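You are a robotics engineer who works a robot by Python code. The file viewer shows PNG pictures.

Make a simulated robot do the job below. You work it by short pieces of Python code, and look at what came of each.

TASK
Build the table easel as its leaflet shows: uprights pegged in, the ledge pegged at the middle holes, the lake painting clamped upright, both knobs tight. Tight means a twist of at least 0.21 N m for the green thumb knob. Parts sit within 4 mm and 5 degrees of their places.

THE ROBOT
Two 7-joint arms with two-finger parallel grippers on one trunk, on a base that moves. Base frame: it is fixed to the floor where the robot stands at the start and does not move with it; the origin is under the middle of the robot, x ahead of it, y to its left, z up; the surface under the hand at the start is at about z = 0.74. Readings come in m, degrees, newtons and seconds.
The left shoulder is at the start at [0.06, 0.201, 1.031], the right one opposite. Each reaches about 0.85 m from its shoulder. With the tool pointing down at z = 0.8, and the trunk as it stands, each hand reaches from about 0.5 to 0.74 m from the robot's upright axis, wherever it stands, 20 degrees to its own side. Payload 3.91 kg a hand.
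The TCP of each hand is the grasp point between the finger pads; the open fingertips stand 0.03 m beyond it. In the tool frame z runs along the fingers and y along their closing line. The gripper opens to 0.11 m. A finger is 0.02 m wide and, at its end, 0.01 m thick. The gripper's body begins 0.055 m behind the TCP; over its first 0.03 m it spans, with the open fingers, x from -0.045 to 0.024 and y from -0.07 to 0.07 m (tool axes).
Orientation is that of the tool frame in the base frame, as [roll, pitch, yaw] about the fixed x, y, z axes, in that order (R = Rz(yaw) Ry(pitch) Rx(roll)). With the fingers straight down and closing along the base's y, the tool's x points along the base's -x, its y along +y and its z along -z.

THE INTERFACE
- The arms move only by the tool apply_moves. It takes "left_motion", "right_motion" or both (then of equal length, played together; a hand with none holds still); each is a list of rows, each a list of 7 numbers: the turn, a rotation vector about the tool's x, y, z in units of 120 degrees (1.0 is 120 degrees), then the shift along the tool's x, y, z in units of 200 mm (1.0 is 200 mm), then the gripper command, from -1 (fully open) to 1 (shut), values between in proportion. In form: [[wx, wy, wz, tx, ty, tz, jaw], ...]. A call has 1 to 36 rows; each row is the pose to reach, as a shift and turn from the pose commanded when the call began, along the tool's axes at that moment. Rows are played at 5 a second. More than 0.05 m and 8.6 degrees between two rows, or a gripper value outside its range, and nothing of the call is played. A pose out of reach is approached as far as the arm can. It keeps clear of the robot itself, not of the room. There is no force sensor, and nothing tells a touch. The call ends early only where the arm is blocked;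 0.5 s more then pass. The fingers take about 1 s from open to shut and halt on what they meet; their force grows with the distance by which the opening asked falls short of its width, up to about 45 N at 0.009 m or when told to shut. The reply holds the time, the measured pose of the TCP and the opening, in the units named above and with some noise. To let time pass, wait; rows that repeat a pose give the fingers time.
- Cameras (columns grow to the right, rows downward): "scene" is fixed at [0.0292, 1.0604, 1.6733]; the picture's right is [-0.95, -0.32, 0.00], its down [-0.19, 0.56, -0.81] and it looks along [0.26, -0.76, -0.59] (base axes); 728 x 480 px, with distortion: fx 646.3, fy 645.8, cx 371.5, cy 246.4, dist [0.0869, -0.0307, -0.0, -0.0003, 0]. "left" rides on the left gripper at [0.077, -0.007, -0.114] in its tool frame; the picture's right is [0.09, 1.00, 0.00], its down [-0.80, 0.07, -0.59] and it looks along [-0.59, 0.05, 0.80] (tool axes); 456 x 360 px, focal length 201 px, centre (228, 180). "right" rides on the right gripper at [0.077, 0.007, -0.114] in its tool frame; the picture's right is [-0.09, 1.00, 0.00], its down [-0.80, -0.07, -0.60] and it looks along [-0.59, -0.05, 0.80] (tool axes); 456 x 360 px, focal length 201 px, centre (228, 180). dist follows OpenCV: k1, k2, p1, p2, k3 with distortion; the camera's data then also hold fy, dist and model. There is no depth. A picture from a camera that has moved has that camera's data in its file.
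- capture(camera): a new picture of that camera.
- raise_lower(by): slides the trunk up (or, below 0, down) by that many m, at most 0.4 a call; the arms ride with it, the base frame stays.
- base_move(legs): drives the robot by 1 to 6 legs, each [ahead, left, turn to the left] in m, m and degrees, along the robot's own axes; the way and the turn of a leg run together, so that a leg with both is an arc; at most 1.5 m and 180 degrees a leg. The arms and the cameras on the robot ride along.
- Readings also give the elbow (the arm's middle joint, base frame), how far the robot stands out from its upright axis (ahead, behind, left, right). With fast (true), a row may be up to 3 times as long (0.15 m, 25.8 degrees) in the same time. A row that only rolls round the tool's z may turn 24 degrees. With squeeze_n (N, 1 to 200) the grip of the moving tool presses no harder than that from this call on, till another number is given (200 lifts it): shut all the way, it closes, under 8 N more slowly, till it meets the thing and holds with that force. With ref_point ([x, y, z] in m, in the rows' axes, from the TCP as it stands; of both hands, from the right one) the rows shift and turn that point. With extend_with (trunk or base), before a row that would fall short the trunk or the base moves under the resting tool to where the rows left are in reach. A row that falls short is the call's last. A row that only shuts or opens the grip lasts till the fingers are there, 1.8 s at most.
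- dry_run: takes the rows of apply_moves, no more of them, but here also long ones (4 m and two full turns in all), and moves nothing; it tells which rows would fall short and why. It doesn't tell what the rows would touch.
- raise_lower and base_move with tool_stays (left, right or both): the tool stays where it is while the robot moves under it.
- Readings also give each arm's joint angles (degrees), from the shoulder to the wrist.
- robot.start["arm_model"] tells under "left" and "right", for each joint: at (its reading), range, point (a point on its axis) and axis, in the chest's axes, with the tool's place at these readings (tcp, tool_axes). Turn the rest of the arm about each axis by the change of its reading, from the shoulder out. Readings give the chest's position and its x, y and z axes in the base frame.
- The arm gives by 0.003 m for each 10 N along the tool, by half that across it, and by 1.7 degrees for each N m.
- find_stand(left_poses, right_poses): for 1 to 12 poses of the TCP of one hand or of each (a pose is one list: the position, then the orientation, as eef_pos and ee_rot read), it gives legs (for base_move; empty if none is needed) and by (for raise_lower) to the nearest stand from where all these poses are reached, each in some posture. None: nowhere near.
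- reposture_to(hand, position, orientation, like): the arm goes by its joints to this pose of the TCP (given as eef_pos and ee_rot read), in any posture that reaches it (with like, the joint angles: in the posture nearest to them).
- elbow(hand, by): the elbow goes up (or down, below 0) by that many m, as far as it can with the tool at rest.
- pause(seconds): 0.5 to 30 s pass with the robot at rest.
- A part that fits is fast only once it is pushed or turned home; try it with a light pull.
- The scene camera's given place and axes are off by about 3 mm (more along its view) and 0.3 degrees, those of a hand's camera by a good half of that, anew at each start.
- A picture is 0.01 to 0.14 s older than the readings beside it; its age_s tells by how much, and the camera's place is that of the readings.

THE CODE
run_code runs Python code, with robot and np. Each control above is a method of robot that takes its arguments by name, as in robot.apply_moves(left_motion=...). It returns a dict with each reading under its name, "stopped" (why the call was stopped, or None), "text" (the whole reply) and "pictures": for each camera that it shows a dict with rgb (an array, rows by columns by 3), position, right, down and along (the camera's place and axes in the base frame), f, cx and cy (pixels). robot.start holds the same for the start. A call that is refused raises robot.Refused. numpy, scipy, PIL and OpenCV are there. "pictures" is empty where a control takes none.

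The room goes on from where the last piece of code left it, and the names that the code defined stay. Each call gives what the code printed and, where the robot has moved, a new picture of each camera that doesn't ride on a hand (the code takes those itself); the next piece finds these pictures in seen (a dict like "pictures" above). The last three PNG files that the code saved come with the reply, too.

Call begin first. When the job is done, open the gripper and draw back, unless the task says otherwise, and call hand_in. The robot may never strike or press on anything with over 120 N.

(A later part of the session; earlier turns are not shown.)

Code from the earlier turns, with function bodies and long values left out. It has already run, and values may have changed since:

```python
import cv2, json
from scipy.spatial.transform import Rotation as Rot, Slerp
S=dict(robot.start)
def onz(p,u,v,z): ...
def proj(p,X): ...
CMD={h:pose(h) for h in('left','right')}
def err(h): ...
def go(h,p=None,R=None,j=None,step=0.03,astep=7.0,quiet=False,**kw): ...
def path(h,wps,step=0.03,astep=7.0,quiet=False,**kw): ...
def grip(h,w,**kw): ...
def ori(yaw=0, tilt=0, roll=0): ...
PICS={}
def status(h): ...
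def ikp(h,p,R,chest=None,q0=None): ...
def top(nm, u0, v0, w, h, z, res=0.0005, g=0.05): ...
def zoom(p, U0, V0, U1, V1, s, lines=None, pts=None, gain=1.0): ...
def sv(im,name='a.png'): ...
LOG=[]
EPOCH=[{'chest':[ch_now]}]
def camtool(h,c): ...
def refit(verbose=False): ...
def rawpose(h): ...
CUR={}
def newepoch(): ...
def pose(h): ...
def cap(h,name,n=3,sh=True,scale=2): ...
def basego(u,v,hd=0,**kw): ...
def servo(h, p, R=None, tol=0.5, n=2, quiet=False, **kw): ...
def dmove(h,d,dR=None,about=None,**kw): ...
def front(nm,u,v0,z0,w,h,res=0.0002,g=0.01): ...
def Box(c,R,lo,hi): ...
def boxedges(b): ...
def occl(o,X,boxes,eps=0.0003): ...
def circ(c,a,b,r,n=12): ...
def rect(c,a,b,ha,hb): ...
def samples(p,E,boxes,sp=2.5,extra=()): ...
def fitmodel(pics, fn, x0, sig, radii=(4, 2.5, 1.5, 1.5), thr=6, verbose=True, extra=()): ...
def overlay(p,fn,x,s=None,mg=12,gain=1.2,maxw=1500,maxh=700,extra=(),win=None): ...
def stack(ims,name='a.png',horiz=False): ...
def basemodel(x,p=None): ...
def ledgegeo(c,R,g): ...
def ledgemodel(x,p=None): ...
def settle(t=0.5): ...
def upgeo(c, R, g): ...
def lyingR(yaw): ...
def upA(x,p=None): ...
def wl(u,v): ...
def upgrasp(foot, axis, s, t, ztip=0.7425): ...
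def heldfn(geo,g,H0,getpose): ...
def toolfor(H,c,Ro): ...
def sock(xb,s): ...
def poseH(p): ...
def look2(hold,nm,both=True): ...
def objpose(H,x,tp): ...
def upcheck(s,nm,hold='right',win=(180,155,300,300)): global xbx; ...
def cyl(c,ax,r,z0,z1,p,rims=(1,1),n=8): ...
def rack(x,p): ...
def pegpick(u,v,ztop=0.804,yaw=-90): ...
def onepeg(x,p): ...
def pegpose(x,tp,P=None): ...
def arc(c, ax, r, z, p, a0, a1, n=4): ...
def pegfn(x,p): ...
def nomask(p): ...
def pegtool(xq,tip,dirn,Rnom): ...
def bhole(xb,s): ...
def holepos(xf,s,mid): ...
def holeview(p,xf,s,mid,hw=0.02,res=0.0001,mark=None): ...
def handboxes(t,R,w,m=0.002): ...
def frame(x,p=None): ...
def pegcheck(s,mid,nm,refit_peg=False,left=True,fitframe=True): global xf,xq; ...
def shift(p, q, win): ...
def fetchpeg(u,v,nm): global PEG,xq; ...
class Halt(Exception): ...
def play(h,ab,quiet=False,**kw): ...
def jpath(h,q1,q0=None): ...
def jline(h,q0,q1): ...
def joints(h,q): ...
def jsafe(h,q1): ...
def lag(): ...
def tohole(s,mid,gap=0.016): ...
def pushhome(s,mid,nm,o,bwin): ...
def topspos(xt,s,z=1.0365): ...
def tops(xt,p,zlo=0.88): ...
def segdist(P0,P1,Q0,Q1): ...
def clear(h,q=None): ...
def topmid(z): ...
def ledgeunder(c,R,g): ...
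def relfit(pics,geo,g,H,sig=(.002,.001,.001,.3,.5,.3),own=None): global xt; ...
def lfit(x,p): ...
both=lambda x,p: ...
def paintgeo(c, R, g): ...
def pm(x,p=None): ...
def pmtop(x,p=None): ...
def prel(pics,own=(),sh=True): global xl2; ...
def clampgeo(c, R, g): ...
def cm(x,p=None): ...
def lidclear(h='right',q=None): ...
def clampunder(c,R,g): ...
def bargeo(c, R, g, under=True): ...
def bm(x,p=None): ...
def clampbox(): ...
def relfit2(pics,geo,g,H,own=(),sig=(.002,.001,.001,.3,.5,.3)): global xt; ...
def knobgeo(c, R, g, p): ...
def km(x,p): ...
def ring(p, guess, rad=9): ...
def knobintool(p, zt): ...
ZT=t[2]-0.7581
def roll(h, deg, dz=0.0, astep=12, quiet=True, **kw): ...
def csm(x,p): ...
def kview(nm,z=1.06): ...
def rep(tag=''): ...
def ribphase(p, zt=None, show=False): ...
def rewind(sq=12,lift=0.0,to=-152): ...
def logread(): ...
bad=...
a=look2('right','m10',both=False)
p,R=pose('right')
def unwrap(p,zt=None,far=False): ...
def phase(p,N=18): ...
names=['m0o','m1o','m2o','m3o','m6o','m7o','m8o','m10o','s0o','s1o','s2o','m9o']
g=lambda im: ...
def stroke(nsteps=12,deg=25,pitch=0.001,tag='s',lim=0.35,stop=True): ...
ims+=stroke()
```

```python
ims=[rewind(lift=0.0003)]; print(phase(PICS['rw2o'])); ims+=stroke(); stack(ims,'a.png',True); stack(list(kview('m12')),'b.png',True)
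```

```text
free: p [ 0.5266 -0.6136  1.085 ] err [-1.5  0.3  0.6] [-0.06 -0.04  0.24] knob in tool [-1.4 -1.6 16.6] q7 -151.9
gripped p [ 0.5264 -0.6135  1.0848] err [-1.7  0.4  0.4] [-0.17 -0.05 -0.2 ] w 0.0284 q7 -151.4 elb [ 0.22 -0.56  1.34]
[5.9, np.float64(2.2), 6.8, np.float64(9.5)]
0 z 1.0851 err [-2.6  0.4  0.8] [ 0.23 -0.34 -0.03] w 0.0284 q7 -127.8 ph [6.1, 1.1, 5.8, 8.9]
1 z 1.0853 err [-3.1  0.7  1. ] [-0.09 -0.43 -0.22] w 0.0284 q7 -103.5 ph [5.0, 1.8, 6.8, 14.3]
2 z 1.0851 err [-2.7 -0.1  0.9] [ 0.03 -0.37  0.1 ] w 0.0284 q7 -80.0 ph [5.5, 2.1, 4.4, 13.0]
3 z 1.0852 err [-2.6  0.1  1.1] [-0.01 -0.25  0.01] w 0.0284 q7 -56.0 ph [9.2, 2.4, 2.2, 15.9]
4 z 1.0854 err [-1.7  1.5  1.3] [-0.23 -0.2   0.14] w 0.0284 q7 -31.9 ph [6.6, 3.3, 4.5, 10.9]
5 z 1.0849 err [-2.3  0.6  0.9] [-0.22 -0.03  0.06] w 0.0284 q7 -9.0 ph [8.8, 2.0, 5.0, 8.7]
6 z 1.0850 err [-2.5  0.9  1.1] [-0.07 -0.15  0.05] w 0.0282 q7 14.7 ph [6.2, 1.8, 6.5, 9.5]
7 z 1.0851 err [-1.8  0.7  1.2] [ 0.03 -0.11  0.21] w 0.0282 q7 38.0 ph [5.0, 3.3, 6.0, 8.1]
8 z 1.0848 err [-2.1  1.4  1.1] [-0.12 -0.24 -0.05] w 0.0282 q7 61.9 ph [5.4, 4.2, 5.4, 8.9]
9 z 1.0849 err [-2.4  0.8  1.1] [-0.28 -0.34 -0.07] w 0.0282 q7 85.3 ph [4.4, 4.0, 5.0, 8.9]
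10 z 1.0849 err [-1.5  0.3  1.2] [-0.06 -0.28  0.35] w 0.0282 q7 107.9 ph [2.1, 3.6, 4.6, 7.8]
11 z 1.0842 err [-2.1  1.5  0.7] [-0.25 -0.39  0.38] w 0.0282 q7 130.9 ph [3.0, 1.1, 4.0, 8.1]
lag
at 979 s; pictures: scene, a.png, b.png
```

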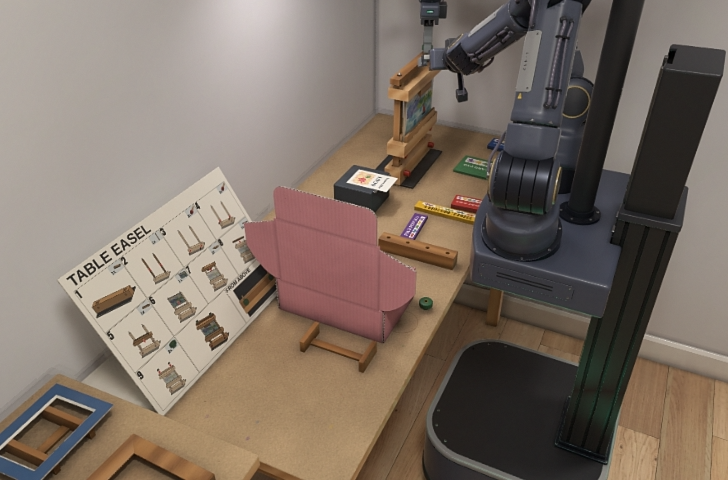

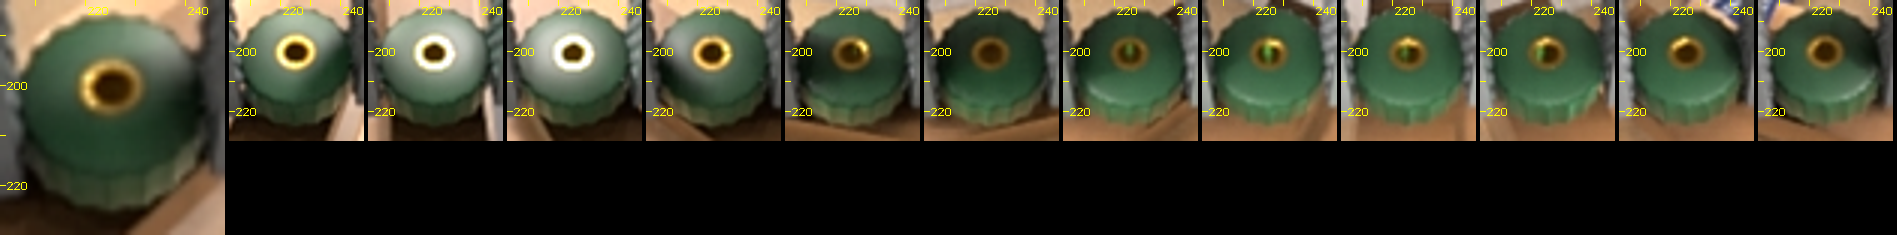

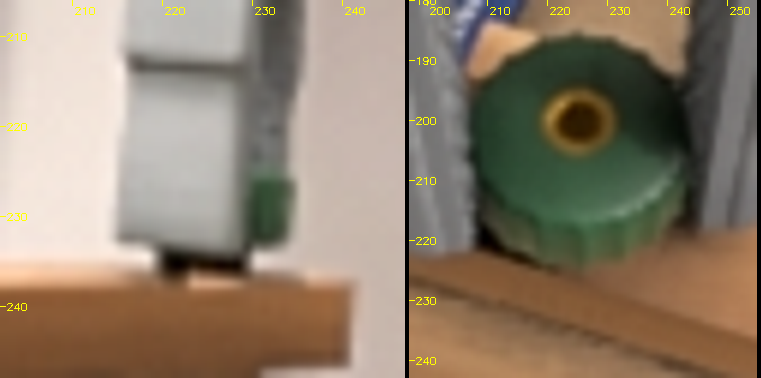

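```python
def yawlag(n=4):
    v=[];q=[]
    for i in range(n):
        settle(); R=rawpose('right')[1]; v.append(np.degrees(Rot.from_matrix(R@CMD['right'][1].T).as_rotvec())[2]); q.append(S['right_joint angles'][6])
    return np.round(v,2),q
print(yawlag())
for i in range(3):
    roll('right',8,astep=4); a=look2('right','u%d'%i,both=False); e,an=err('right')
    print(i,'err',e.round(1),an.round(2),'w',S['right_grip_width'],'ph',[float(x) for x in phase(a)],yawlag(2))
g=lambda im:np.clip(im.astype(float)*110/im.mean(),0,255).astype(np.uint8)
stack([np.hstack([g(unwrap(PICS[n])[0]),g(unwrap(PICS[n],far=True)[0])]) for n in ['s7o','s8o','s9o','s10o','s11o','u0o','u1o','u2o']],'a.png')
```

```text
(array([ 0.17,  0.07,  0.07, -0.03]), [131.2, 131.2, 131.3, 131.3])
0 err [-2.3  0.9  1. ] [-0.2  -0.16  0.46] w 0.0282 ph [9.0, 2.3, 2.0, 9.3] (array([0.37, 0.27]), [138.1, 138.2])
1 err [-1.2  0.4  1.2] [-0.16 -0.2   0.24] w 0.0282 ph [8.2, 2.6, 2.3, 8.9] (array([-0.03, -0.03]), [145.6, 145.6])
2 err [-1.5  0.8  0.8] [-0.05 -0.31  0.53] w 0.0282 ph [1.3, 7.6, 2.0, 7.9] (array([0.47, 0.27]), [152.5, 152.5])
at 986 s; pictures: scene, a.png
```

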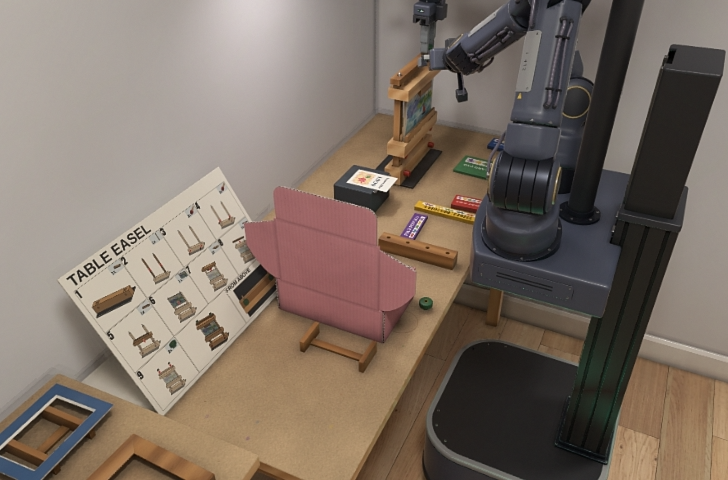

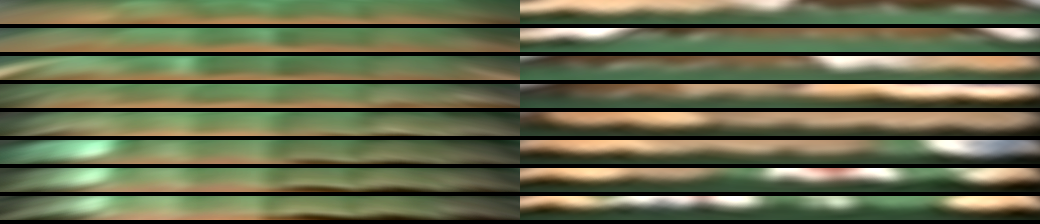

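```python
def nudge(n,deg=8,tag='u',lim=0.75):
    names=[]
    for i in range(n):
        if S['right_joint angles'][6]+deg>160: break
        roll('right',deg,astep=4); e0=err('right')[1][2]; a=look2('right',tag+str(i),both=False); e,an=err('right'); names.append(tag+str(i)+'o')
        print(i,'err',e.round(1),an.round(2),'first %.2f'%e0,'w',S['right_grip_width'],'q7',S['right_joint angles'][6],'ph',[float(x) for x in phase(a)])
        if an[2]>lim: break
    return names
def strips(names,out='a.png'):
    g=lambda im:np.clip(im.astype(float)*110/im.mean(),0,255).astype(np.uint8)
    stack([np.hstack([g(unwrap(PICS[n])[0]),g(unwrap(PICS[n],far=True)[0])]) for n in names],out)
rewind(lift=0.0006,to=1); print(phase(PICS['rw2o']))
names=nudge(8); strips(['rw2o']+names)
```

```text
free: p [ 0.5257 -0.6129  1.085 ] err [-2.4  1.   0.8] [-0.11 -0.01  0.2 ] knob in tool [-2.1  0.2 16.6] q7 3.7
gripped p [ 0.5255 -0.6125  1.0845] err [-2.6  1.4  0.4] [-0.15  0.01 -0.22] w 0.0288 q7 4.1 elb [ 0.23 -0.52  1.35]
[3.6, np.float64(1.9), 1.8, np.float64(9.1)]
0 err [-1.8  1.   0.7] [-0.12 -0.09  0.08] first 0.10 w 0.0282 q7 11.4 ph [-5.2, 2.7, -5.2, 9.2]
1 err [-2.6  1.1  0.2] [-0.18 -0.21  0.44] first 0.45 w 0.0287 q7 18.6 ph [8.0, 2.4, 9.9, 9.2]
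2 err [-3.8  1.3  0.5] [-0.07 -0.3   0.35] first 0.34 w 0.0289 q7 26.3 ph [0.6, 3.4, 1.1, 9.9]
3 err [-2.   1.9  0.8] [-0.2  -0.32  0.4 ] first 0.41 w 0.0289 q7 33.9 ph [-5.7, 3.1, -6.5, 9.1]
4 err [-2.7 -0.1  0.9] [ 0.18 -0.18  0.35] first 0.32 w 0.0285 q7 41.0 ph [4.5, 4.2, 6.0, 9.0]
5 err [-2.7  0.3  1. ] [ 0.01 -0.12  0.25] first 0.28 w 0.0288 q7 48.7 ph [-2.4, 2.1, -1.4, 8.1]
6 err [-2.6  0.5  0.8] [ 0.02 -0.17  0.17] first 0.17 w 0.0291 q7 56.4 ph [-8.9, 2.6, -8.7, 9.4]
7 err [-3.7 -0.1  0.8] [-0.29 -0.36  0.08] first 0.04 w 0.0287 q7 64.1 ph [2.4, 2.4, 3.3, 9.0]
at 998 s; pictures: scene, a.png
```

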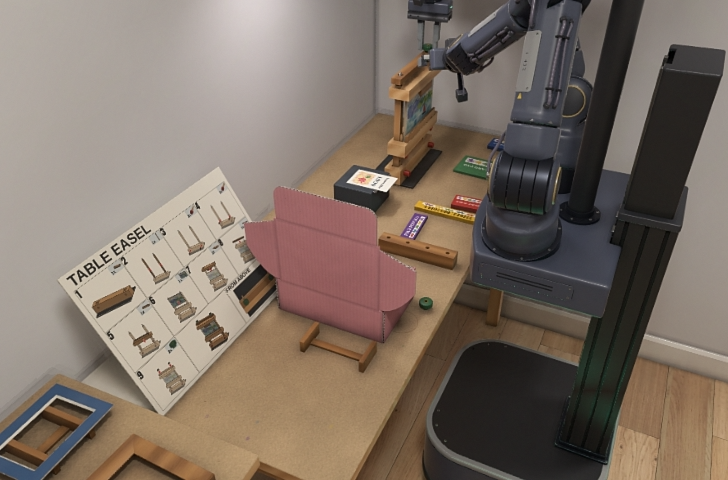

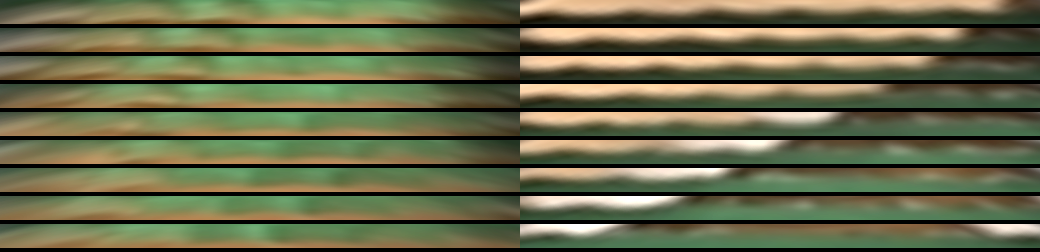

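```python
def regrip(sq,to=None,zt=None):
    grip('right',0.042,quiet=True)
    if to is not None: roll('right',(to-S['right_joint angles'][6])/0.945,astep=20)
    a=look2('right','rw',both=False); t,R=a['hp']; zt=t[2]-(1.0508+0.0181) if zt is None else zt
    k=knobintool(a,zt); print('zt %.4f'%zt,'knob in tool',(k*1000).round(1),'ph',phase(a),'err',err('right')[1].round(2))
    d=R@np.array([k[0]+0.0002,k[1]-0.001,0]); d[2]=0.0166-zt
    dph=((phase(a)[2]-6.3)+10)%20-10
    dmove('right',d*0.8,quiet=True); roll('right',dph)
    grip('right',0.033,quiet=True); grip('right',0.0,squeeze_n=sq,quiet=True); a=look2('right','rw2',both=False); rep('gripped'); print('ph',phase(a),(knobintool(a,0.0166)*1000).round(1))
regrip(18,to=-10)
names=nudge(7); strips(['rw2o']+names)
```

```text
zt 0.0161 knob in tool [ 0.1 -0.9 16.1] ph [0.3, np.float64(4.1), 1.2, np.float64(8.4)] err [-0.27  0.12  0.04]
gripped p [ 0.5265 -0.6134  1.0854] err [-1.1  2.   0.8] [-0.4  -0.12  0.13] w 0.0279 q7 -14.5 elb [ 0.23 -0.52  1.35]
ph [7.1, np.float64(4.6), 5.2, np.float64(8.6)] [-1.2  0.5 16.6]
0 err [-1.2  0.1  0.5] [0.07 0.   0.45] first 0.43 w 0.0279 q7 -7.8 ph [3.8, 3.6, 2.3, 10.4]
1 err [-1.4  0.8  0.4] [-0.03 -0.14  0.42] first 0.38 w 0.0285 q7 0.0 ph [0.1, 0.9, -3.1, 9.1]
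2 err [-2.5  0.5  0.3] [-0.09 -0.18  0.43] first 0.39 w 0.0286 q7 7.6 ph [-9.4, 1.1, 10.0, 10.4]
3 err [-1.7  0.5  0.7] [ 0.13 -0.2   0.34] first 0.35 w 0.0285 q7 15.1 ph [2.9, 3.8, 2.5, 9.9]
4 err [-2.6  0.4  0.6] [-0.06 -0.21  0.53] first 0.53 w 0.0285 q7 22.6 ph [-5.3, 4.2, -3.3, 8.9]
5 err [-2.7  0.8  0.6] [ 0.11 -0.15  0.43] first 0.43 w 0.0284 q7 30.2 ph [-7.8, 2.7, -7.4, 8.6]
6 err [-2.4  0.4  0.4] [ 0.01 -0.21  0.37] first 0.37 w 0.0285 q7 37.9 ph [-8.6, 4.4, -7.8, 9.0]
at 1010 s; pictures: scene, a.png
```

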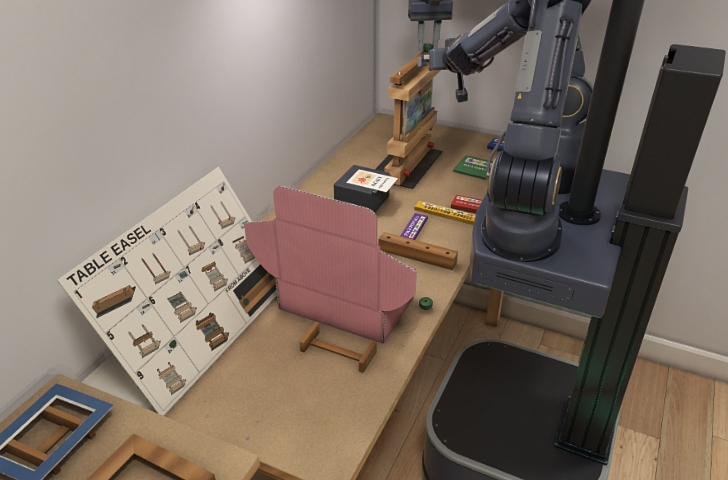

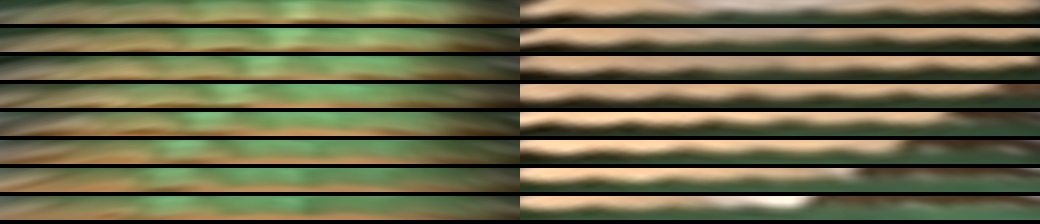

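```python
regrip(26,to=-20)
names=nudge(9,lim=0.72); strips(['rw2o']+names)
```

```text
zt 0.0162 knob in tool [-0.7 -1.2 16.2] ph [-7.3, np.float64(5.4), -7.9, np.float64(10.5)] err [-0.07 -0.05  0.12]
gripped p [ 0.5264 -0.6168  1.0854] err [-1.8  0.4  0.5] [-0.21 -0.1  -0.09] w 0.0285 q7 -14.6 elb [ 0.23 -0.53  1.35]
ph [8.8, np.float64(4.2), 6.1, np.float64(9.7)] [-0.6  0.5 16.6]
0 err [-1.6  1.2  0.1] [0.07 0.13 0.41] first 0.39 w 0.0286 q7 -7.6 ph [4.7, 0.9, 3.5, 9.6]
1 err [-1.6  0.2  0.1] [ 0.15 -0.08  0.48] first 0.46 w 0.0287 q7 -0.2 ph [1.2, 1.6, -3.0, 10.0]
2 err [-1.9  0.5 -0.2] [ 0.03 -0.14  0.03] first 0.02 w 0.0282 q7 7.9 ph [-7.9, 1.7, 9.7, 11.0]
3 err [-2.   0.6  0.4] [ 0.12 -0.3   0.91] first 0.91 w 0.028 q7 14.6 ph [6.3, 3.3, 5.8, 9.2]
at 1021 s; pictures: scene, a.png
```

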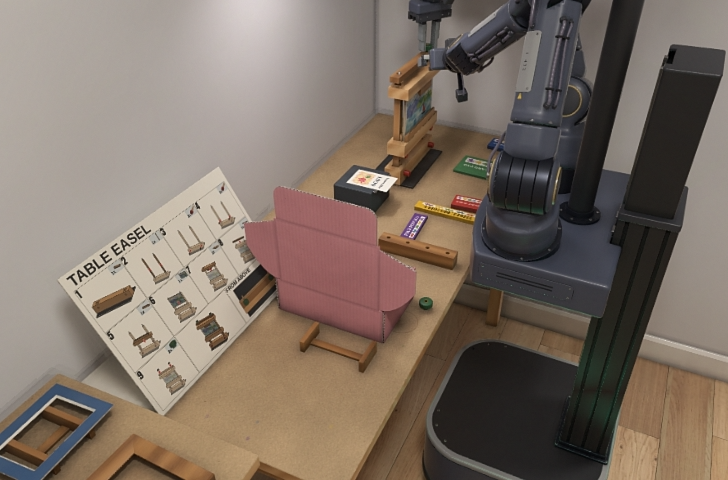

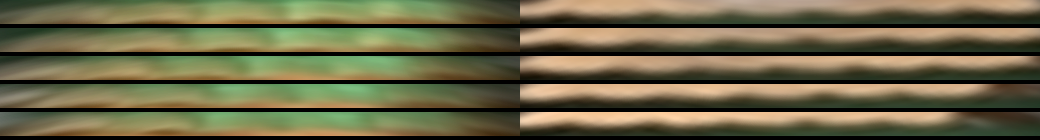

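```python
grip('right',0.045); a=look2('right','v0',both=False); t,R=a['hp']; print('knob at',t+R@knobintool(a,t[2]-1.0689),phase(a))
dmove('right',[0,0,0.025],step=0.008); dmove('right',[0,0.03,0.05],step=0.02); settle()
cap('right','v1'); cap('left','v2'); sc=cap('scene','sc30',sh=False)
stack([zoom('sc20',370,130,450,200,7),zoom(sc,370,130,450,200,7)],'a.png',True)
```

```text
right W [ 0.526  -0.6177  1.0864] z [-0.006  0.003 -1.   ] y [ 0.565  0.825 -0.001] w 0.0449 err [-2.2 -0.5  1.5] [-0.2 -0.   0. ] q [1.4, 24.0, -21.0, 71.8, -10.6, 79.0, 15.6] elb [ 0.235 -0.52   1.354]
knob at [ 0.5267 -0.6156  1.0689] [4.7, np.float64(2.9), 5.4, np.float64(7.6)]
right W [ 0.5262 -0.617   1.1116] z [-0.005  0.002 -1.   ] y [ 0.564  0.826 -0.001] w 0.0449 err [-2.   0.1  1.7] [-0.3 -0.1  0.1] q [0.6, 23.4, -20.8, 68.2, -10.9, 83.3, 15.6] elb [ 0.233 -0.517  1.354]
right W [ 0.5256 -0.5873  1.1599] z [-0.005  0.001 -1.   ] y [ 0.565  0.825 -0.002] w 0.0449 err [-2.6 -0.1  0. ] [-0.3 -0.1  0. ] q [-4.4, 21.7, -19.9, 63.9, -12.3, 90.8, 19.8] elb [ 0.223 -0.506  1.362]
at 1024 s; pictures: scene, v1.png, v2.png, a.png
```

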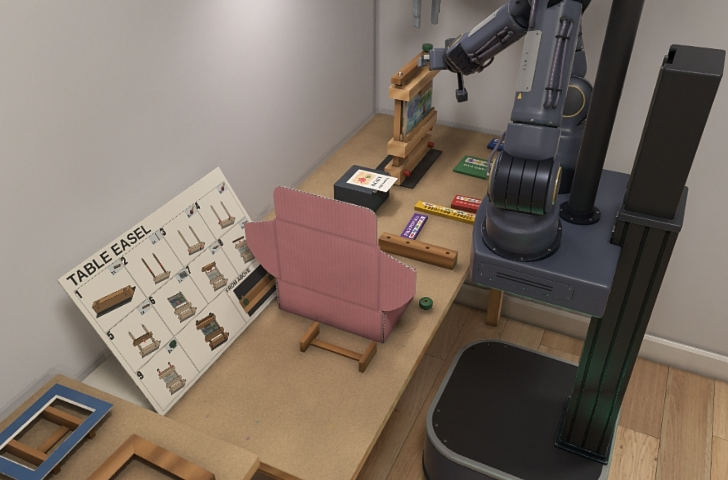

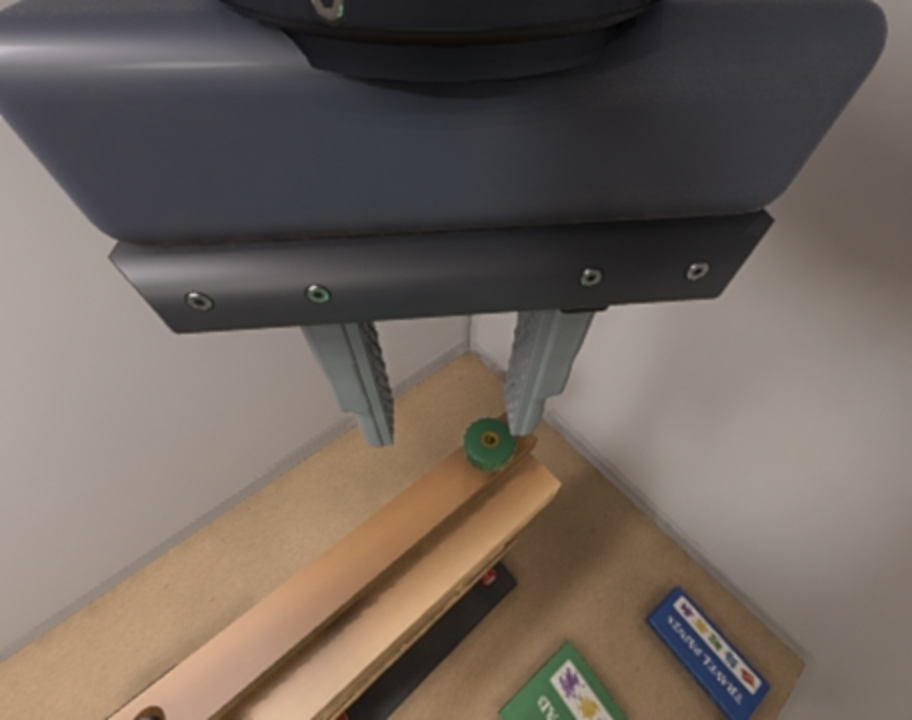

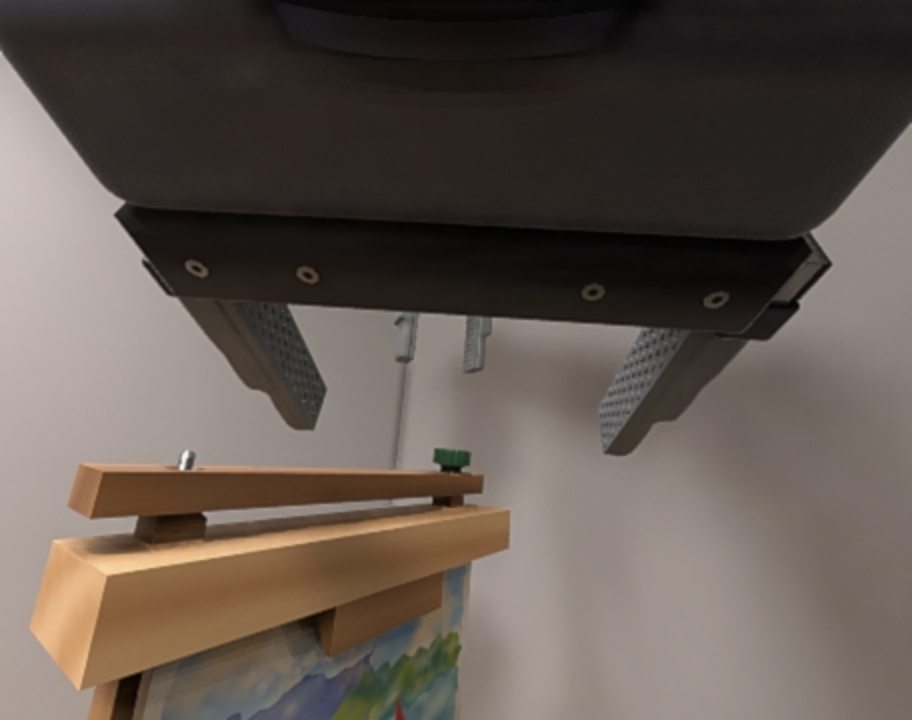

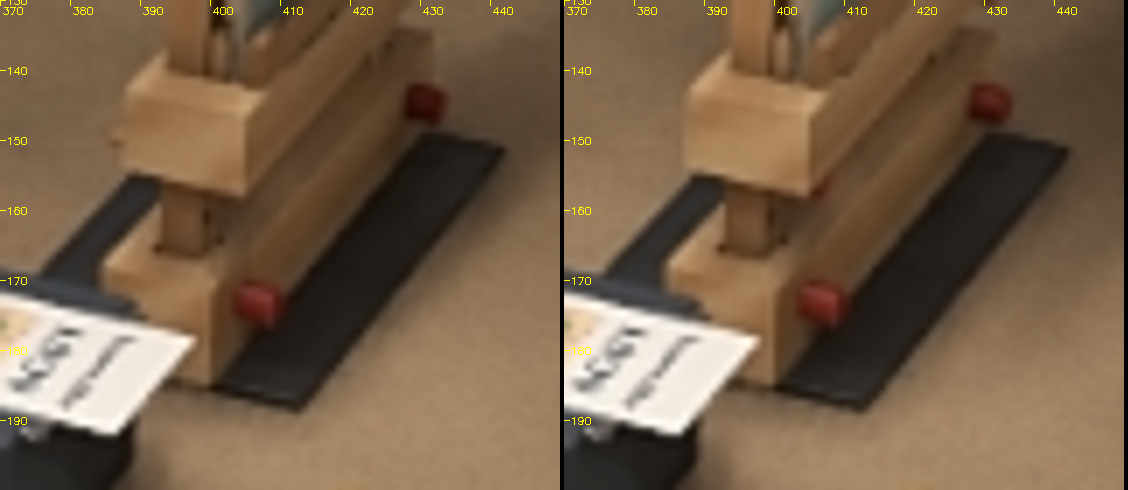

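```python
go('right',np.array([0.50,-0.55,1.17]),CMD['right'][1])
path('left',[(np.array([0.41,-0.37,1.04]),ori(-58,62),None),(np.array([0.41,-0.37,0.87]),ori(-55,55),None)]); settle(); cap('left','w1',sh=False)
path('left',[(np.array([0.45,-0.33,0.92]),ori(-72,50),None),(np.array([0.50,-0.32,0.905]),ori(-88,55),None)]); settle(); cap('left','w2',sh=False)
stack([zoom('l14',130,170,290,300,5,gain=1.5),zoom('w1',130,170,290,300,5,gain=1.5)],'a.png',True); sv(zoom('w2',165,190,275,310,8,gain=1.5),'b.png')
```

```text
right W [ 0.4991 -0.5496  1.1713] z [-0.004  0.    -1.   ] y [ 0.563  0.826 -0.002] w 0.0449 err [-0.9  0.4  1.3] [-0.4 -0.1  0.1] q [-10.4, 15.9, -18.7, 71.8, -14.9, 90.5, 26.2] elb [ 0.19  -0.505  1.376]
left W [ 0.4103 -0.3683  0.8714] z [ 0.472 -0.67  -0.574] y [0.819 0.573 0.005] w 0.1101 err [0.3 1.7 1.4] [ 0.2 -0.2 -0. ] q [-79.4, 75.0, -41.6, 121.5, 158.2, 51.7, -141.5] elb [ 0.161 -0.277  1.256]
left W [ 0.4983 -0.3198  0.9062] z [ 0.034 -0.818 -0.574] y [0.999 0.037 0.007] w 0.1101 err [-1.7  0.2  1.2] [ 0.  -0.4  0.1] q [-50.8, 68.2, -47.5, 99.8, 102.0, 69.1, -138.6] elb [ 0.3   -0.194  1.266]
at 1031 s; pictures: scene, a.png, b.png
```

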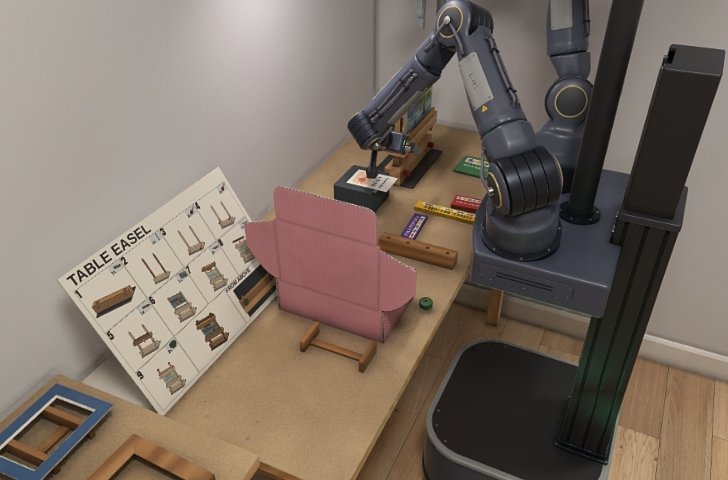

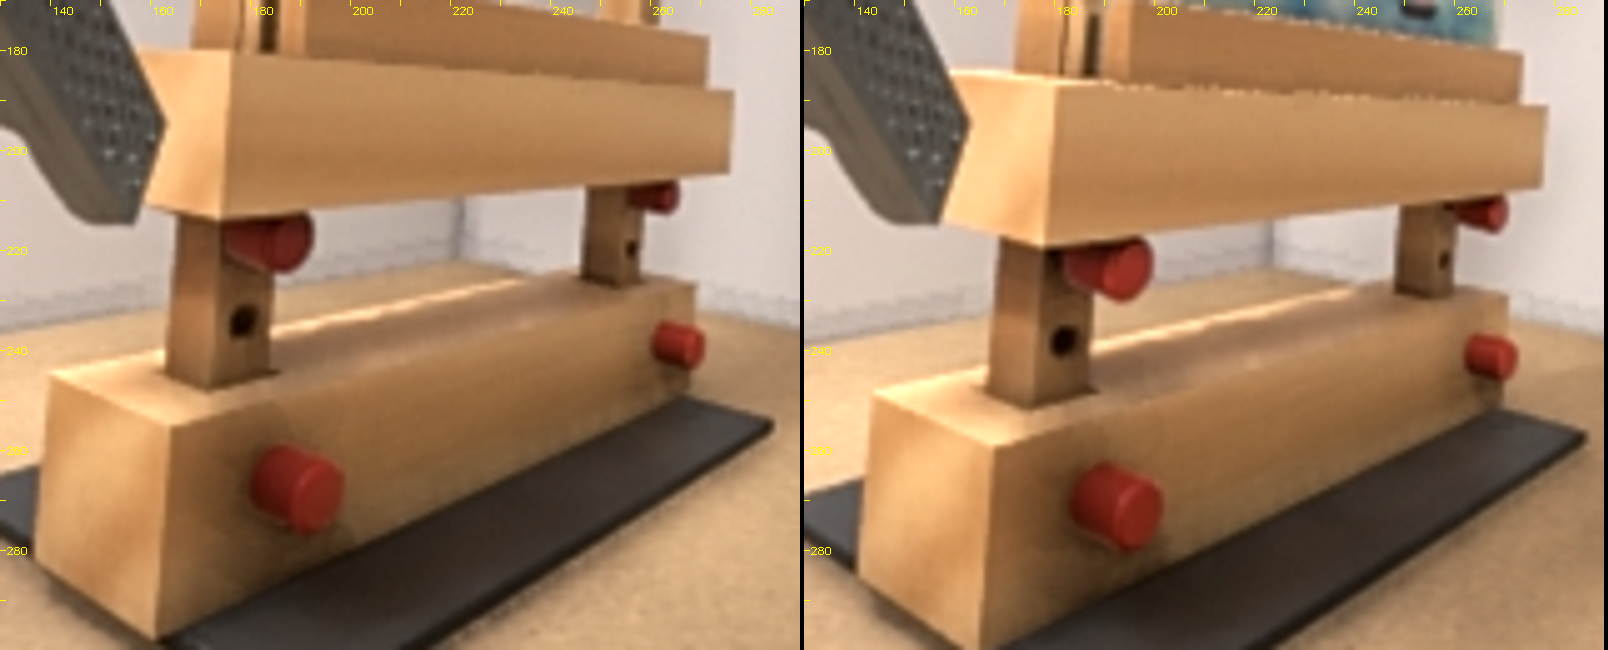

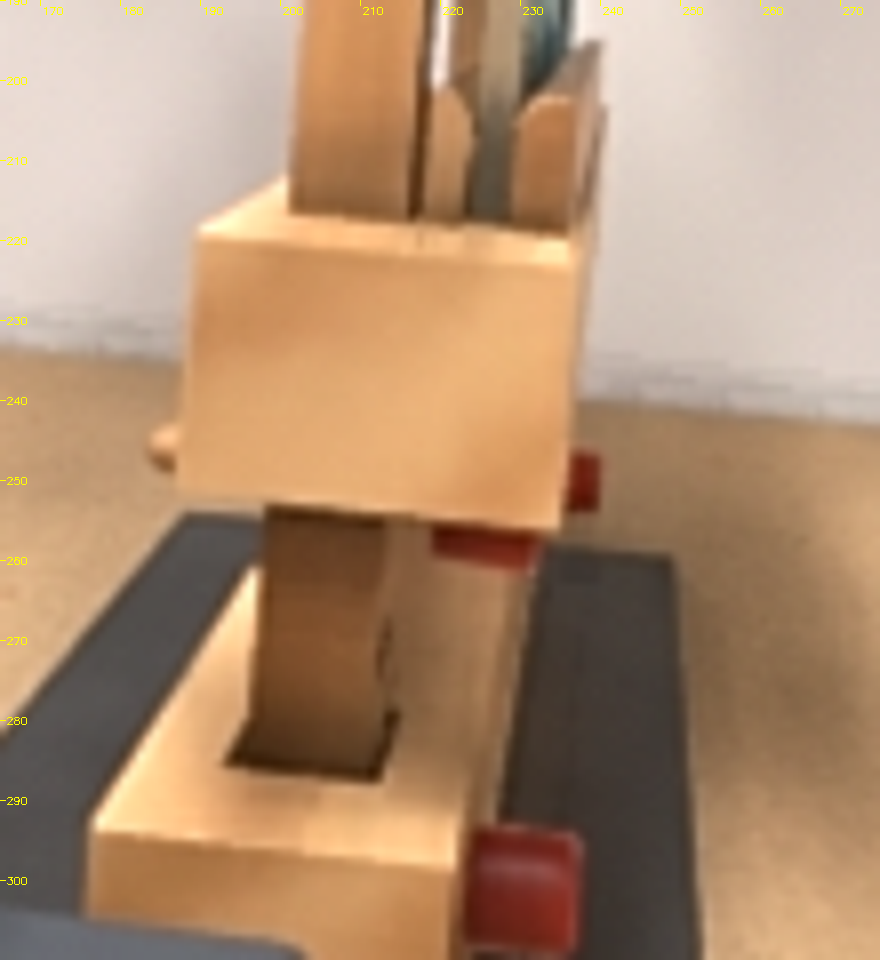

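```python
path('left',[(np.array([0.48,-0.28,1.0]),ori(-80,50),None),(np.array([0.46,-0.14,1.12]),ori(-55,35),None),(np.array([0.45,0.12,1.17]),ori(-20,10),None)])
go('right',np.array([0.44,-0.40,1.16]),ori(60,0))
basego(-0.16,-0.03); status('right'); status('left')
q=ikp('right',[0.25,-0.03,0.95],ori(150,0)); q=ikp('right',[0.26,0.045,0.775],ori(180,0),q0=q); print(lidclear(q=q))
```

```text
left W [0.4462 0.1212 1.1729] z [ 0.163 -0.059 -0.985] y [0.338 0.941 0.   ] w 0.1101 err [-3.8  1.2  2.9] [0.  0.  0.2] q [-61.4, 40.6, -113.6, 89.5, 34.0, 86.9, -68.4] elb [ 0.207 -0.101  1.374]
right W [ 0.4358 -0.3992  1.1604] z [-0.002 -0.005 -1.   ] y [-0.865  0.502 -0.001] w 0.0449 err [-4.2  0.8  0.4] [-0.3  0.1 -0.1] q [-19.3, 8.2, -0.6, 92.0, -19.2, 86.8, -39.0] elb [ 0.144 -0.509  1.385]
(new stand)
robot W [-0.1503 -0.0234] -0.5 chest z 1.0653 [-0.508, 0.082] [0.46, 0.287, 0.403, 0.373]
right W [ 0.2455 -0.2202  1.1599] z [-0.003 -0.005 -1.   ] y [-0.863  0.506 -0.   ] w 0.0449 err [0. 0. 0.] [0. 0. 0.] q [-19.3, 8.3, -0.6, 91.9, -19.2, 86.8, -39.0] elb [-0.051 -0.325  1.387]
left W [0.2597 0.3007 1.1721] z [ 0.164 -0.061 -0.985] y [ 0.346  0.938 -0.   ] w 0.1101 err [0. 0. 0.] [0. 0. 0.] q [-61.1, 40.5, -113.2, 89.3, 34.1, 86.7, -68.5] elb [0.014 0.085 1.371]
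right err 0.0 q [-18.  41.  19. 103. -36.  56. -91.] elbow [ 0.117 -0.252  1.33 ] wrist [ 0.25  -0.03   1.155]
right err 0.0 q [ -22.   71.   15.   92.  -52.   42. -105.] elbow [ 0.204 -0.156  1.212] wrist [0.26  0.045 0.98 ]
[np.float64(0.136), np.float64(0.143)]
at 1042 s; pictures: scene
```

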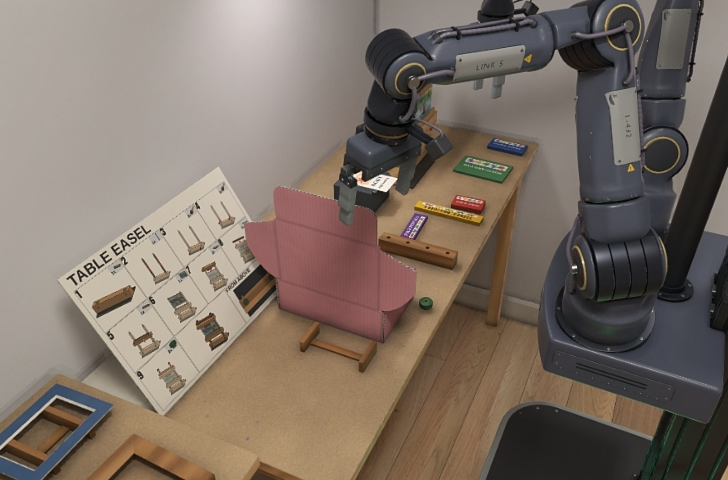

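```python
path('right',[(np.array([0.25,-0.12,1.05]),ori(120,0),None),(np.array([0.25,-0.02,0.92]),ori(150,0),None)]); settle(); cap('right','y1',sh=False)
go('right',np.array([0.255,0.04,0.86]),ori(180,0),step=0.02); settle(); cap('right','y2'); print(lidclear())
for n in('y1','y2'):
    P=onz(PICS[n],*ring(PICS[n],[0.26,0.045,0.758],9),0.7581); P=onz(PICS[n],*ring(PICS[n],P,6.5),0.7581); print(P)
sv(np.hstack([top('y1',0.36,0.12,0.15,0.15,0.7581,0.0003,0.01),top('y2',0.36,0.12,0.15,0.15,0.7581,0.0003,0.01),top('y2',0.36,0.12,0.15,0.15,0.827,0.0003,0.01)]),'a.png')
```

```text
right W [ 0.2499 -0.0217  0.9223] z [ 0.007 -0.001 -1.   ] y [-0.502 -0.865 -0.002] w 0.0449 err [-0.1 -1.7  2.3] [-0.1 -0.4 -0.2] q [-23.2, 43.4, 12.6, 103.7, -34.2, 50.3, -91.0] elb [ 0.117 -0.226  1.327]
right W [0.2553 0.0405 0.8599] z [-0.001 -0.004 -1.   ] y [ 0.004 -1.     0.004] w 0.0449 err [ 0.3  0.5 -0.1] [-0.2  0.1  0.2] q [-24.1, 58.4, 17.1, 95.2, -43.0, 49.2, -111.0] elb [ 0.169 -0.178  1.268]
[np.float64(0.14), np.float64(0.166)]
[0.2572 0.0499 0.7581]
[0.2561 0.0487 0.7581]
at 1048 s; pictures: scene, y2.png, a.png
```

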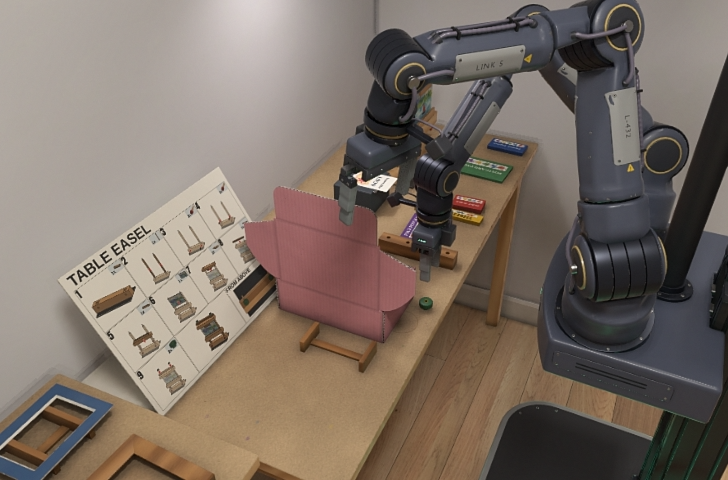

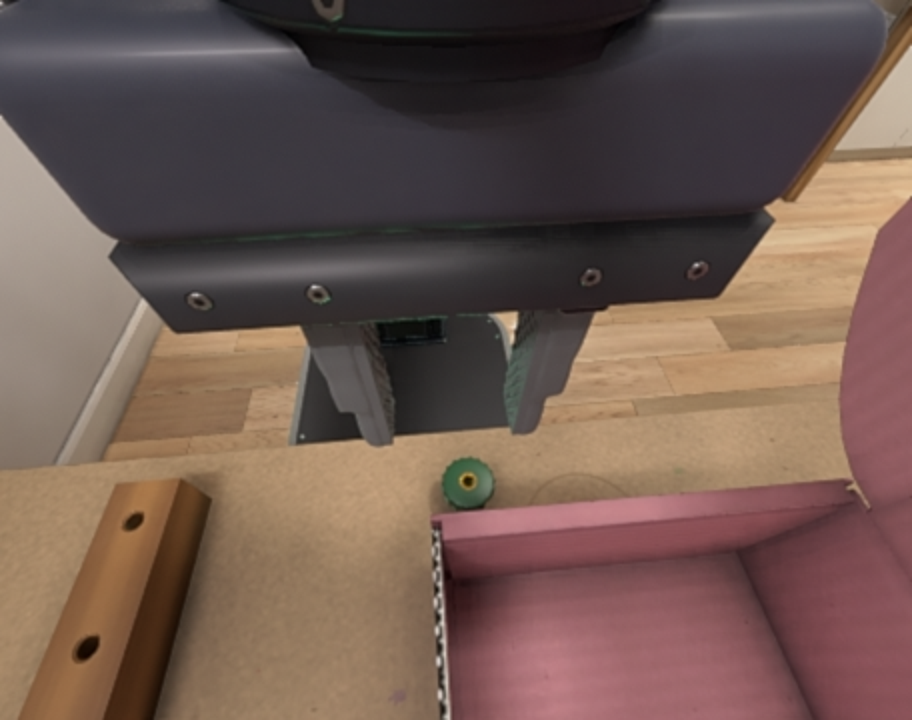

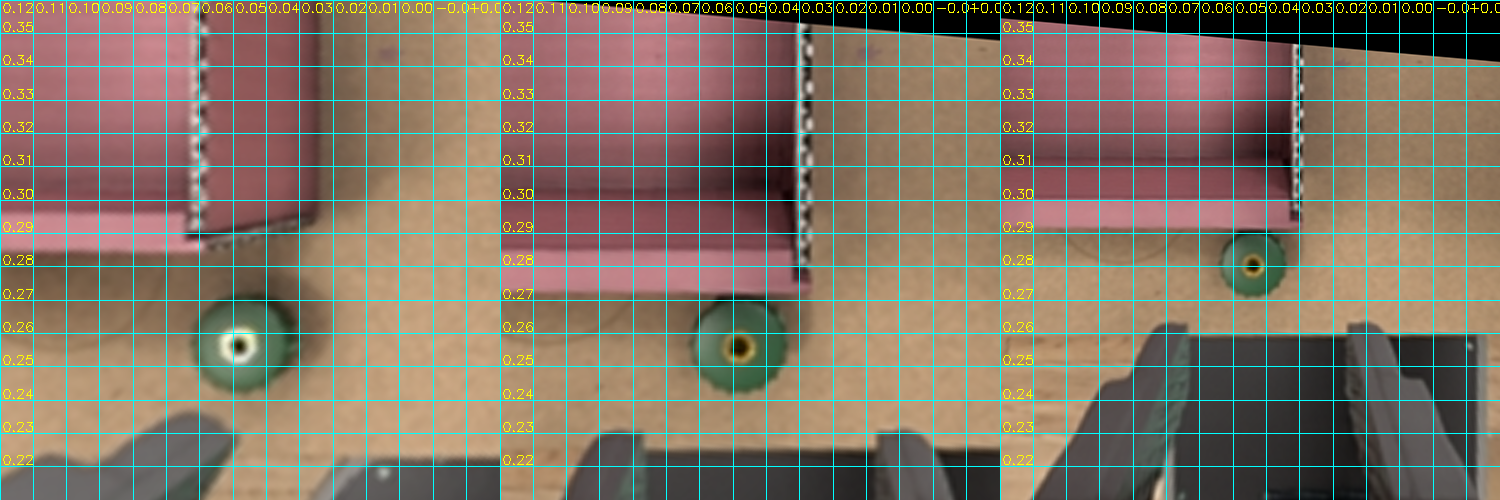

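```python
Rg=ori(180,0)
servo('right',[0.2561,0.049,0.815],Rg,step=0.012); settle(); a=look2('right','y3',both=False)
P=onz(a,*ring(a,[0.2561,0.0487,0.758],6.5),0.7581); print(P); im=[zoom(a,180,160,280,260,6,gain=1.3)]
servo('right',[0.2561,0.049,0.79],Rg,step=0.008,n=1)
servo('right',[0.2561,0.049,0.7740],Rg,step=0.006,tol=0.4,n=3)
grip('right',0.036); grip('right',0.0,squeeze_n=20); settle(); t,R=pose('right'); ZT=t[2]-0.7581; print(ZT)
dmove('right',[0,0,0.03],step=0.008); dmove('right',[-0.005,-0.01,0.06],step=0.015); settle()
a=look2('right','y4',both=False); k=knobintool(a,ZT); print(k,phase(a)); im.append(zoom(a,180,160,280,260,6,gain=1.3)); stack(im,'a.png',True)
```

```text
right W [0.2567 0.048  0.8136] z [-0.     0.005 -1.   ] y [-0.008 -1.    -0.005] w 0.0449 err [ 1.2 -1.  -0.7] [ 0.1 -0.1 -0.3] q [-24.6, 64.7, 14.5, 93.6, -45.7, 43.9, -108.3] elb [ 0.182 -0.158  1.244]
[0.2567 0.0479 0.7581]
right W [0.255  0.049  0.7902] z [-0.001  0.003 -1.   ] y [-0.003 -1.    -0.003] w 0.0449 err [-0.3 -0.4  0. ] [ 0.1 -0.2 -0.2] q [-24.9, 67.7, 13.0, 93.1, -47.3, 41.3, -107.2] elb [ 0.188 -0.151  1.23 ]
right W [0.2554 0.0482 0.7727] z [-0.002  0.001 -1.   ] y [-0.004 -1.    -0.001] w 0.0449 err [ 0.2  0.3 -1. ] [ 0.2  0.2 -0.2] q [-24.8, 70.0, 12.0, 92.2, -48.2, 39.8, -106.8] elb [ 0.197 -0.145  1.22 ]
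right W [0.255  0.0487 0.7735] z [ 0.005 -0.006 -1.   ] y [-0.002 -1.     0.006] w 0.0361 err [-0.2  0.7 -0.2] [-0.2 -0.2 -0.1] q [-25.4, 69.9, 11.7, 92.3, -48.4, 39.9, -106.3] elb [ 0.194 -0.14   1.22 ]
right W [0.2555 0.0488 0.7741] z [ 0.001 -0.007 -1.   ] y [-0.001 -1.     0.007] w 0.028 err [0.2 0.8 0.4] [-0.3 -0.  -0.1] q [-25.2, 70.0, 11.9, 92.0, -48.2, 40.3, -106.7] elb [ 0.196 -0.141  1.221]
0.015986124259815382
right W [0.2553 0.0497 0.8037] z [ 0.002 -0.007 -1.   ] y [-0.002 -1.     0.007] w 0.028 err [ 0.1  1.7 -0. ] [-0.3 -0.  -0.1] q [-25.2, 66.2, 13.8, 93.1, -46.6, 43.4, -107.6] elb [ 0.187 -0.153  1.236]
right W [0.2506 0.0381 0.8613] z [-0.    -0.007 -1.   ] y [-0.002 -1.     0.007] w 0.028 err [ 0.4  0.2 -2.5] [-0.3  0.1 -0.1] q [-24.9, 57.6, 16.1, 96.5, -42.3, 48.4, -110.6] elb [ 0.164 -0.178  1.274]
[0.0005 0.0003 0.016 ] [-5.2, np.float64(0.7), -8.4, np.float64(0.4)]
at 1061 s; pictures: scene, a.png
```

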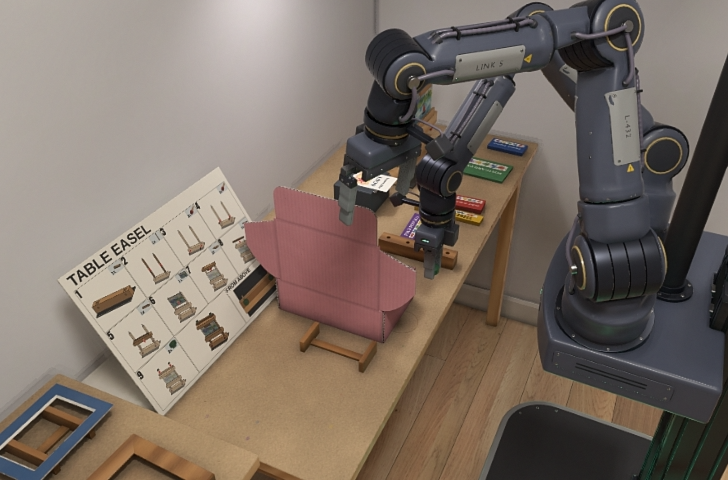

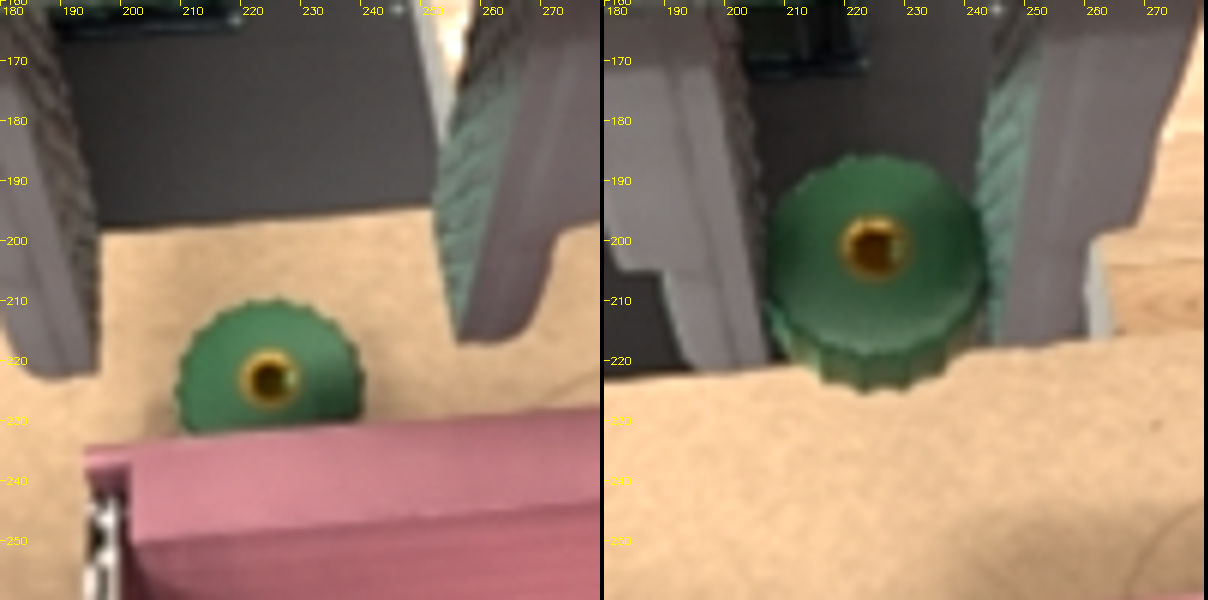

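```python
path('right',[(np.array([0.25,-0.05,0.95]),ori(150,0),None),(np.array([0.25,-0.20,1.16]),ori(120,0),None)])
basego(-0.13,-0.205); basego(0.04,-0.207); status('right')
S1=np.array([0.5245,-0.4245])
go('right',np.array([*S1,1.15]),ori(140,0),step=0.02); servo('right',[*S1,1.128],ori(140,0),step=0.01)
ims=[]
for i in range(4):
    if i: roll('right',90,astep=15)
    settle(); a=look2('right','m%d'%i,both=False); rep(); t,R=a['hp']; a['occ']=[Box(t,R,[-0.015,-0.015,0.016],[0.015,0.015,0.028])]
pics=[PICS['m%do'%i] for i in range(4)]
xs=fitmodel(pics,csm,[*S1,1.0505,0.0072],[.003,.003,.002,.0003],radii=(4,2.5,1.5,1.2)); print(xs)
for p in pics:
    y=fitmodel([p],csm,xs,[.002,.002,0,0],radii=(1.5,1.2),verbose=False); t,R=p['hp']; print(y[:2],'in tool',(R.T@(y[:3]-t)*1000).round(1))
    ims.append(zoom(p,195,175,260,265,6,gain=1.2,pts=[[xs[0],xs[1],1.059]]))
stack(ims,'a.png',True)
```

```text
right W [ 0.2491 -0.1993  1.1622] z [ 0.004 -0.002 -1.   ] y [-0.865 -0.502 -0.002] w 0.028 err [-0.9  0.7  2.2] [-0.1 -0.2  0.1] q [-12.0, 10.1, 11.0, 90.9, -20.6, 87.3, -95.1] elb [-0.036 -0.332  1.381]
(new stand)
robot W [-0.1304 -0.2016] -0.2 chest z 1.0636 [-0.508, 0.082] [0.463, 0.287, 0.403, 0.378]
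(new stand)
robot W [ 0.0313 -0.2065] -0.2 chest z 1.0631 [-0.508, 0.082] [0.464, 0.287, 0.404, 0.378]
right W [ 0.4354 -0.3803  1.1605] z [ 0.002 -0.003 -1.   ] y [-0.864 -0.503 -0.   ] w 0.028 err [0. 0. 0.] [0. 0. 0.] q [-12.0, 10.2, 11.1, 90.9, -20.6, 87.3, -95.1] elb [ 0.147 -0.511  1.383]
right W [ 0.5242 -0.4256  1.1515] z [-0.003  0.002 -1.   ] y [-0.643 -0.766  0.001] w 0.028 err [-0.3 -1.1  1.5] [0.1 0.2 0. ] q [-4.5, 22.7, 10.4, 73.4, -23.3, 89.5, -124.8] elb [ 0.221 -0.509  1.358]
right W [ 0.5255 -0.4243  1.1275] z [-0.005  0.002 -1.   ] y [-0.643 -0.766  0.002] w 0.028 err [1.1 0.2 0.2] [ 0.1 -0.1 -0.1] q [-3.6, 23.3, 10.1, 76.8, -23.4, 85.6, -124.3] elb [ 0.225 -0.51   1.359]
 p [ 0.5253 -0.4247  1.1276] err [ 0.9 -0.2  0.3] [ 0.08 -0.09 -0.14] w 0.028 q7 -124.3 elb [ 0.23 -0.51  1.36]
 p [ 0.5253 -0.4242  1.1282] err [0.9 0.3 0.9] [ 0.05 -0.16  0.2 ] w 0.028 q7 -38.4 elb [ 0.22 -0.49  1.37]
 p [ 0.5258 -0.4241  1.1281] err [1.4 0.4 0.9] [ 0.21 -0.09  0.28] w 0.028 q7 47.1 elb [ 0.22 -0.46  1.37]
 p [ 0.5243 -0.4244  1.1279] err [-0.1  0.1  0.6] [-0.12 -0.12  0.16] w 0.028 q7 132.0 elb [ 0.22 -0.44  1.38]
fit n/med [(11, 0.43), (13, 0.22), (11, 0.22), (15, 0.49)]
[ 0.5257 -0.4252  1.0519  0.0062]
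[ 0.5256 -0.4251] in tool [ 0.8  0.  75.7]
[ 0.5256 -0.4255] in tool [ 0.7 -1.4 76.3]
[ 0.526  -0.4252] in tool [-1.4 -0.7 76.2]
[ 0.5254 -0.4249] in tool [ 0.6  1.3 76. ]
at 1078 s; pictures: scene, a.png
```

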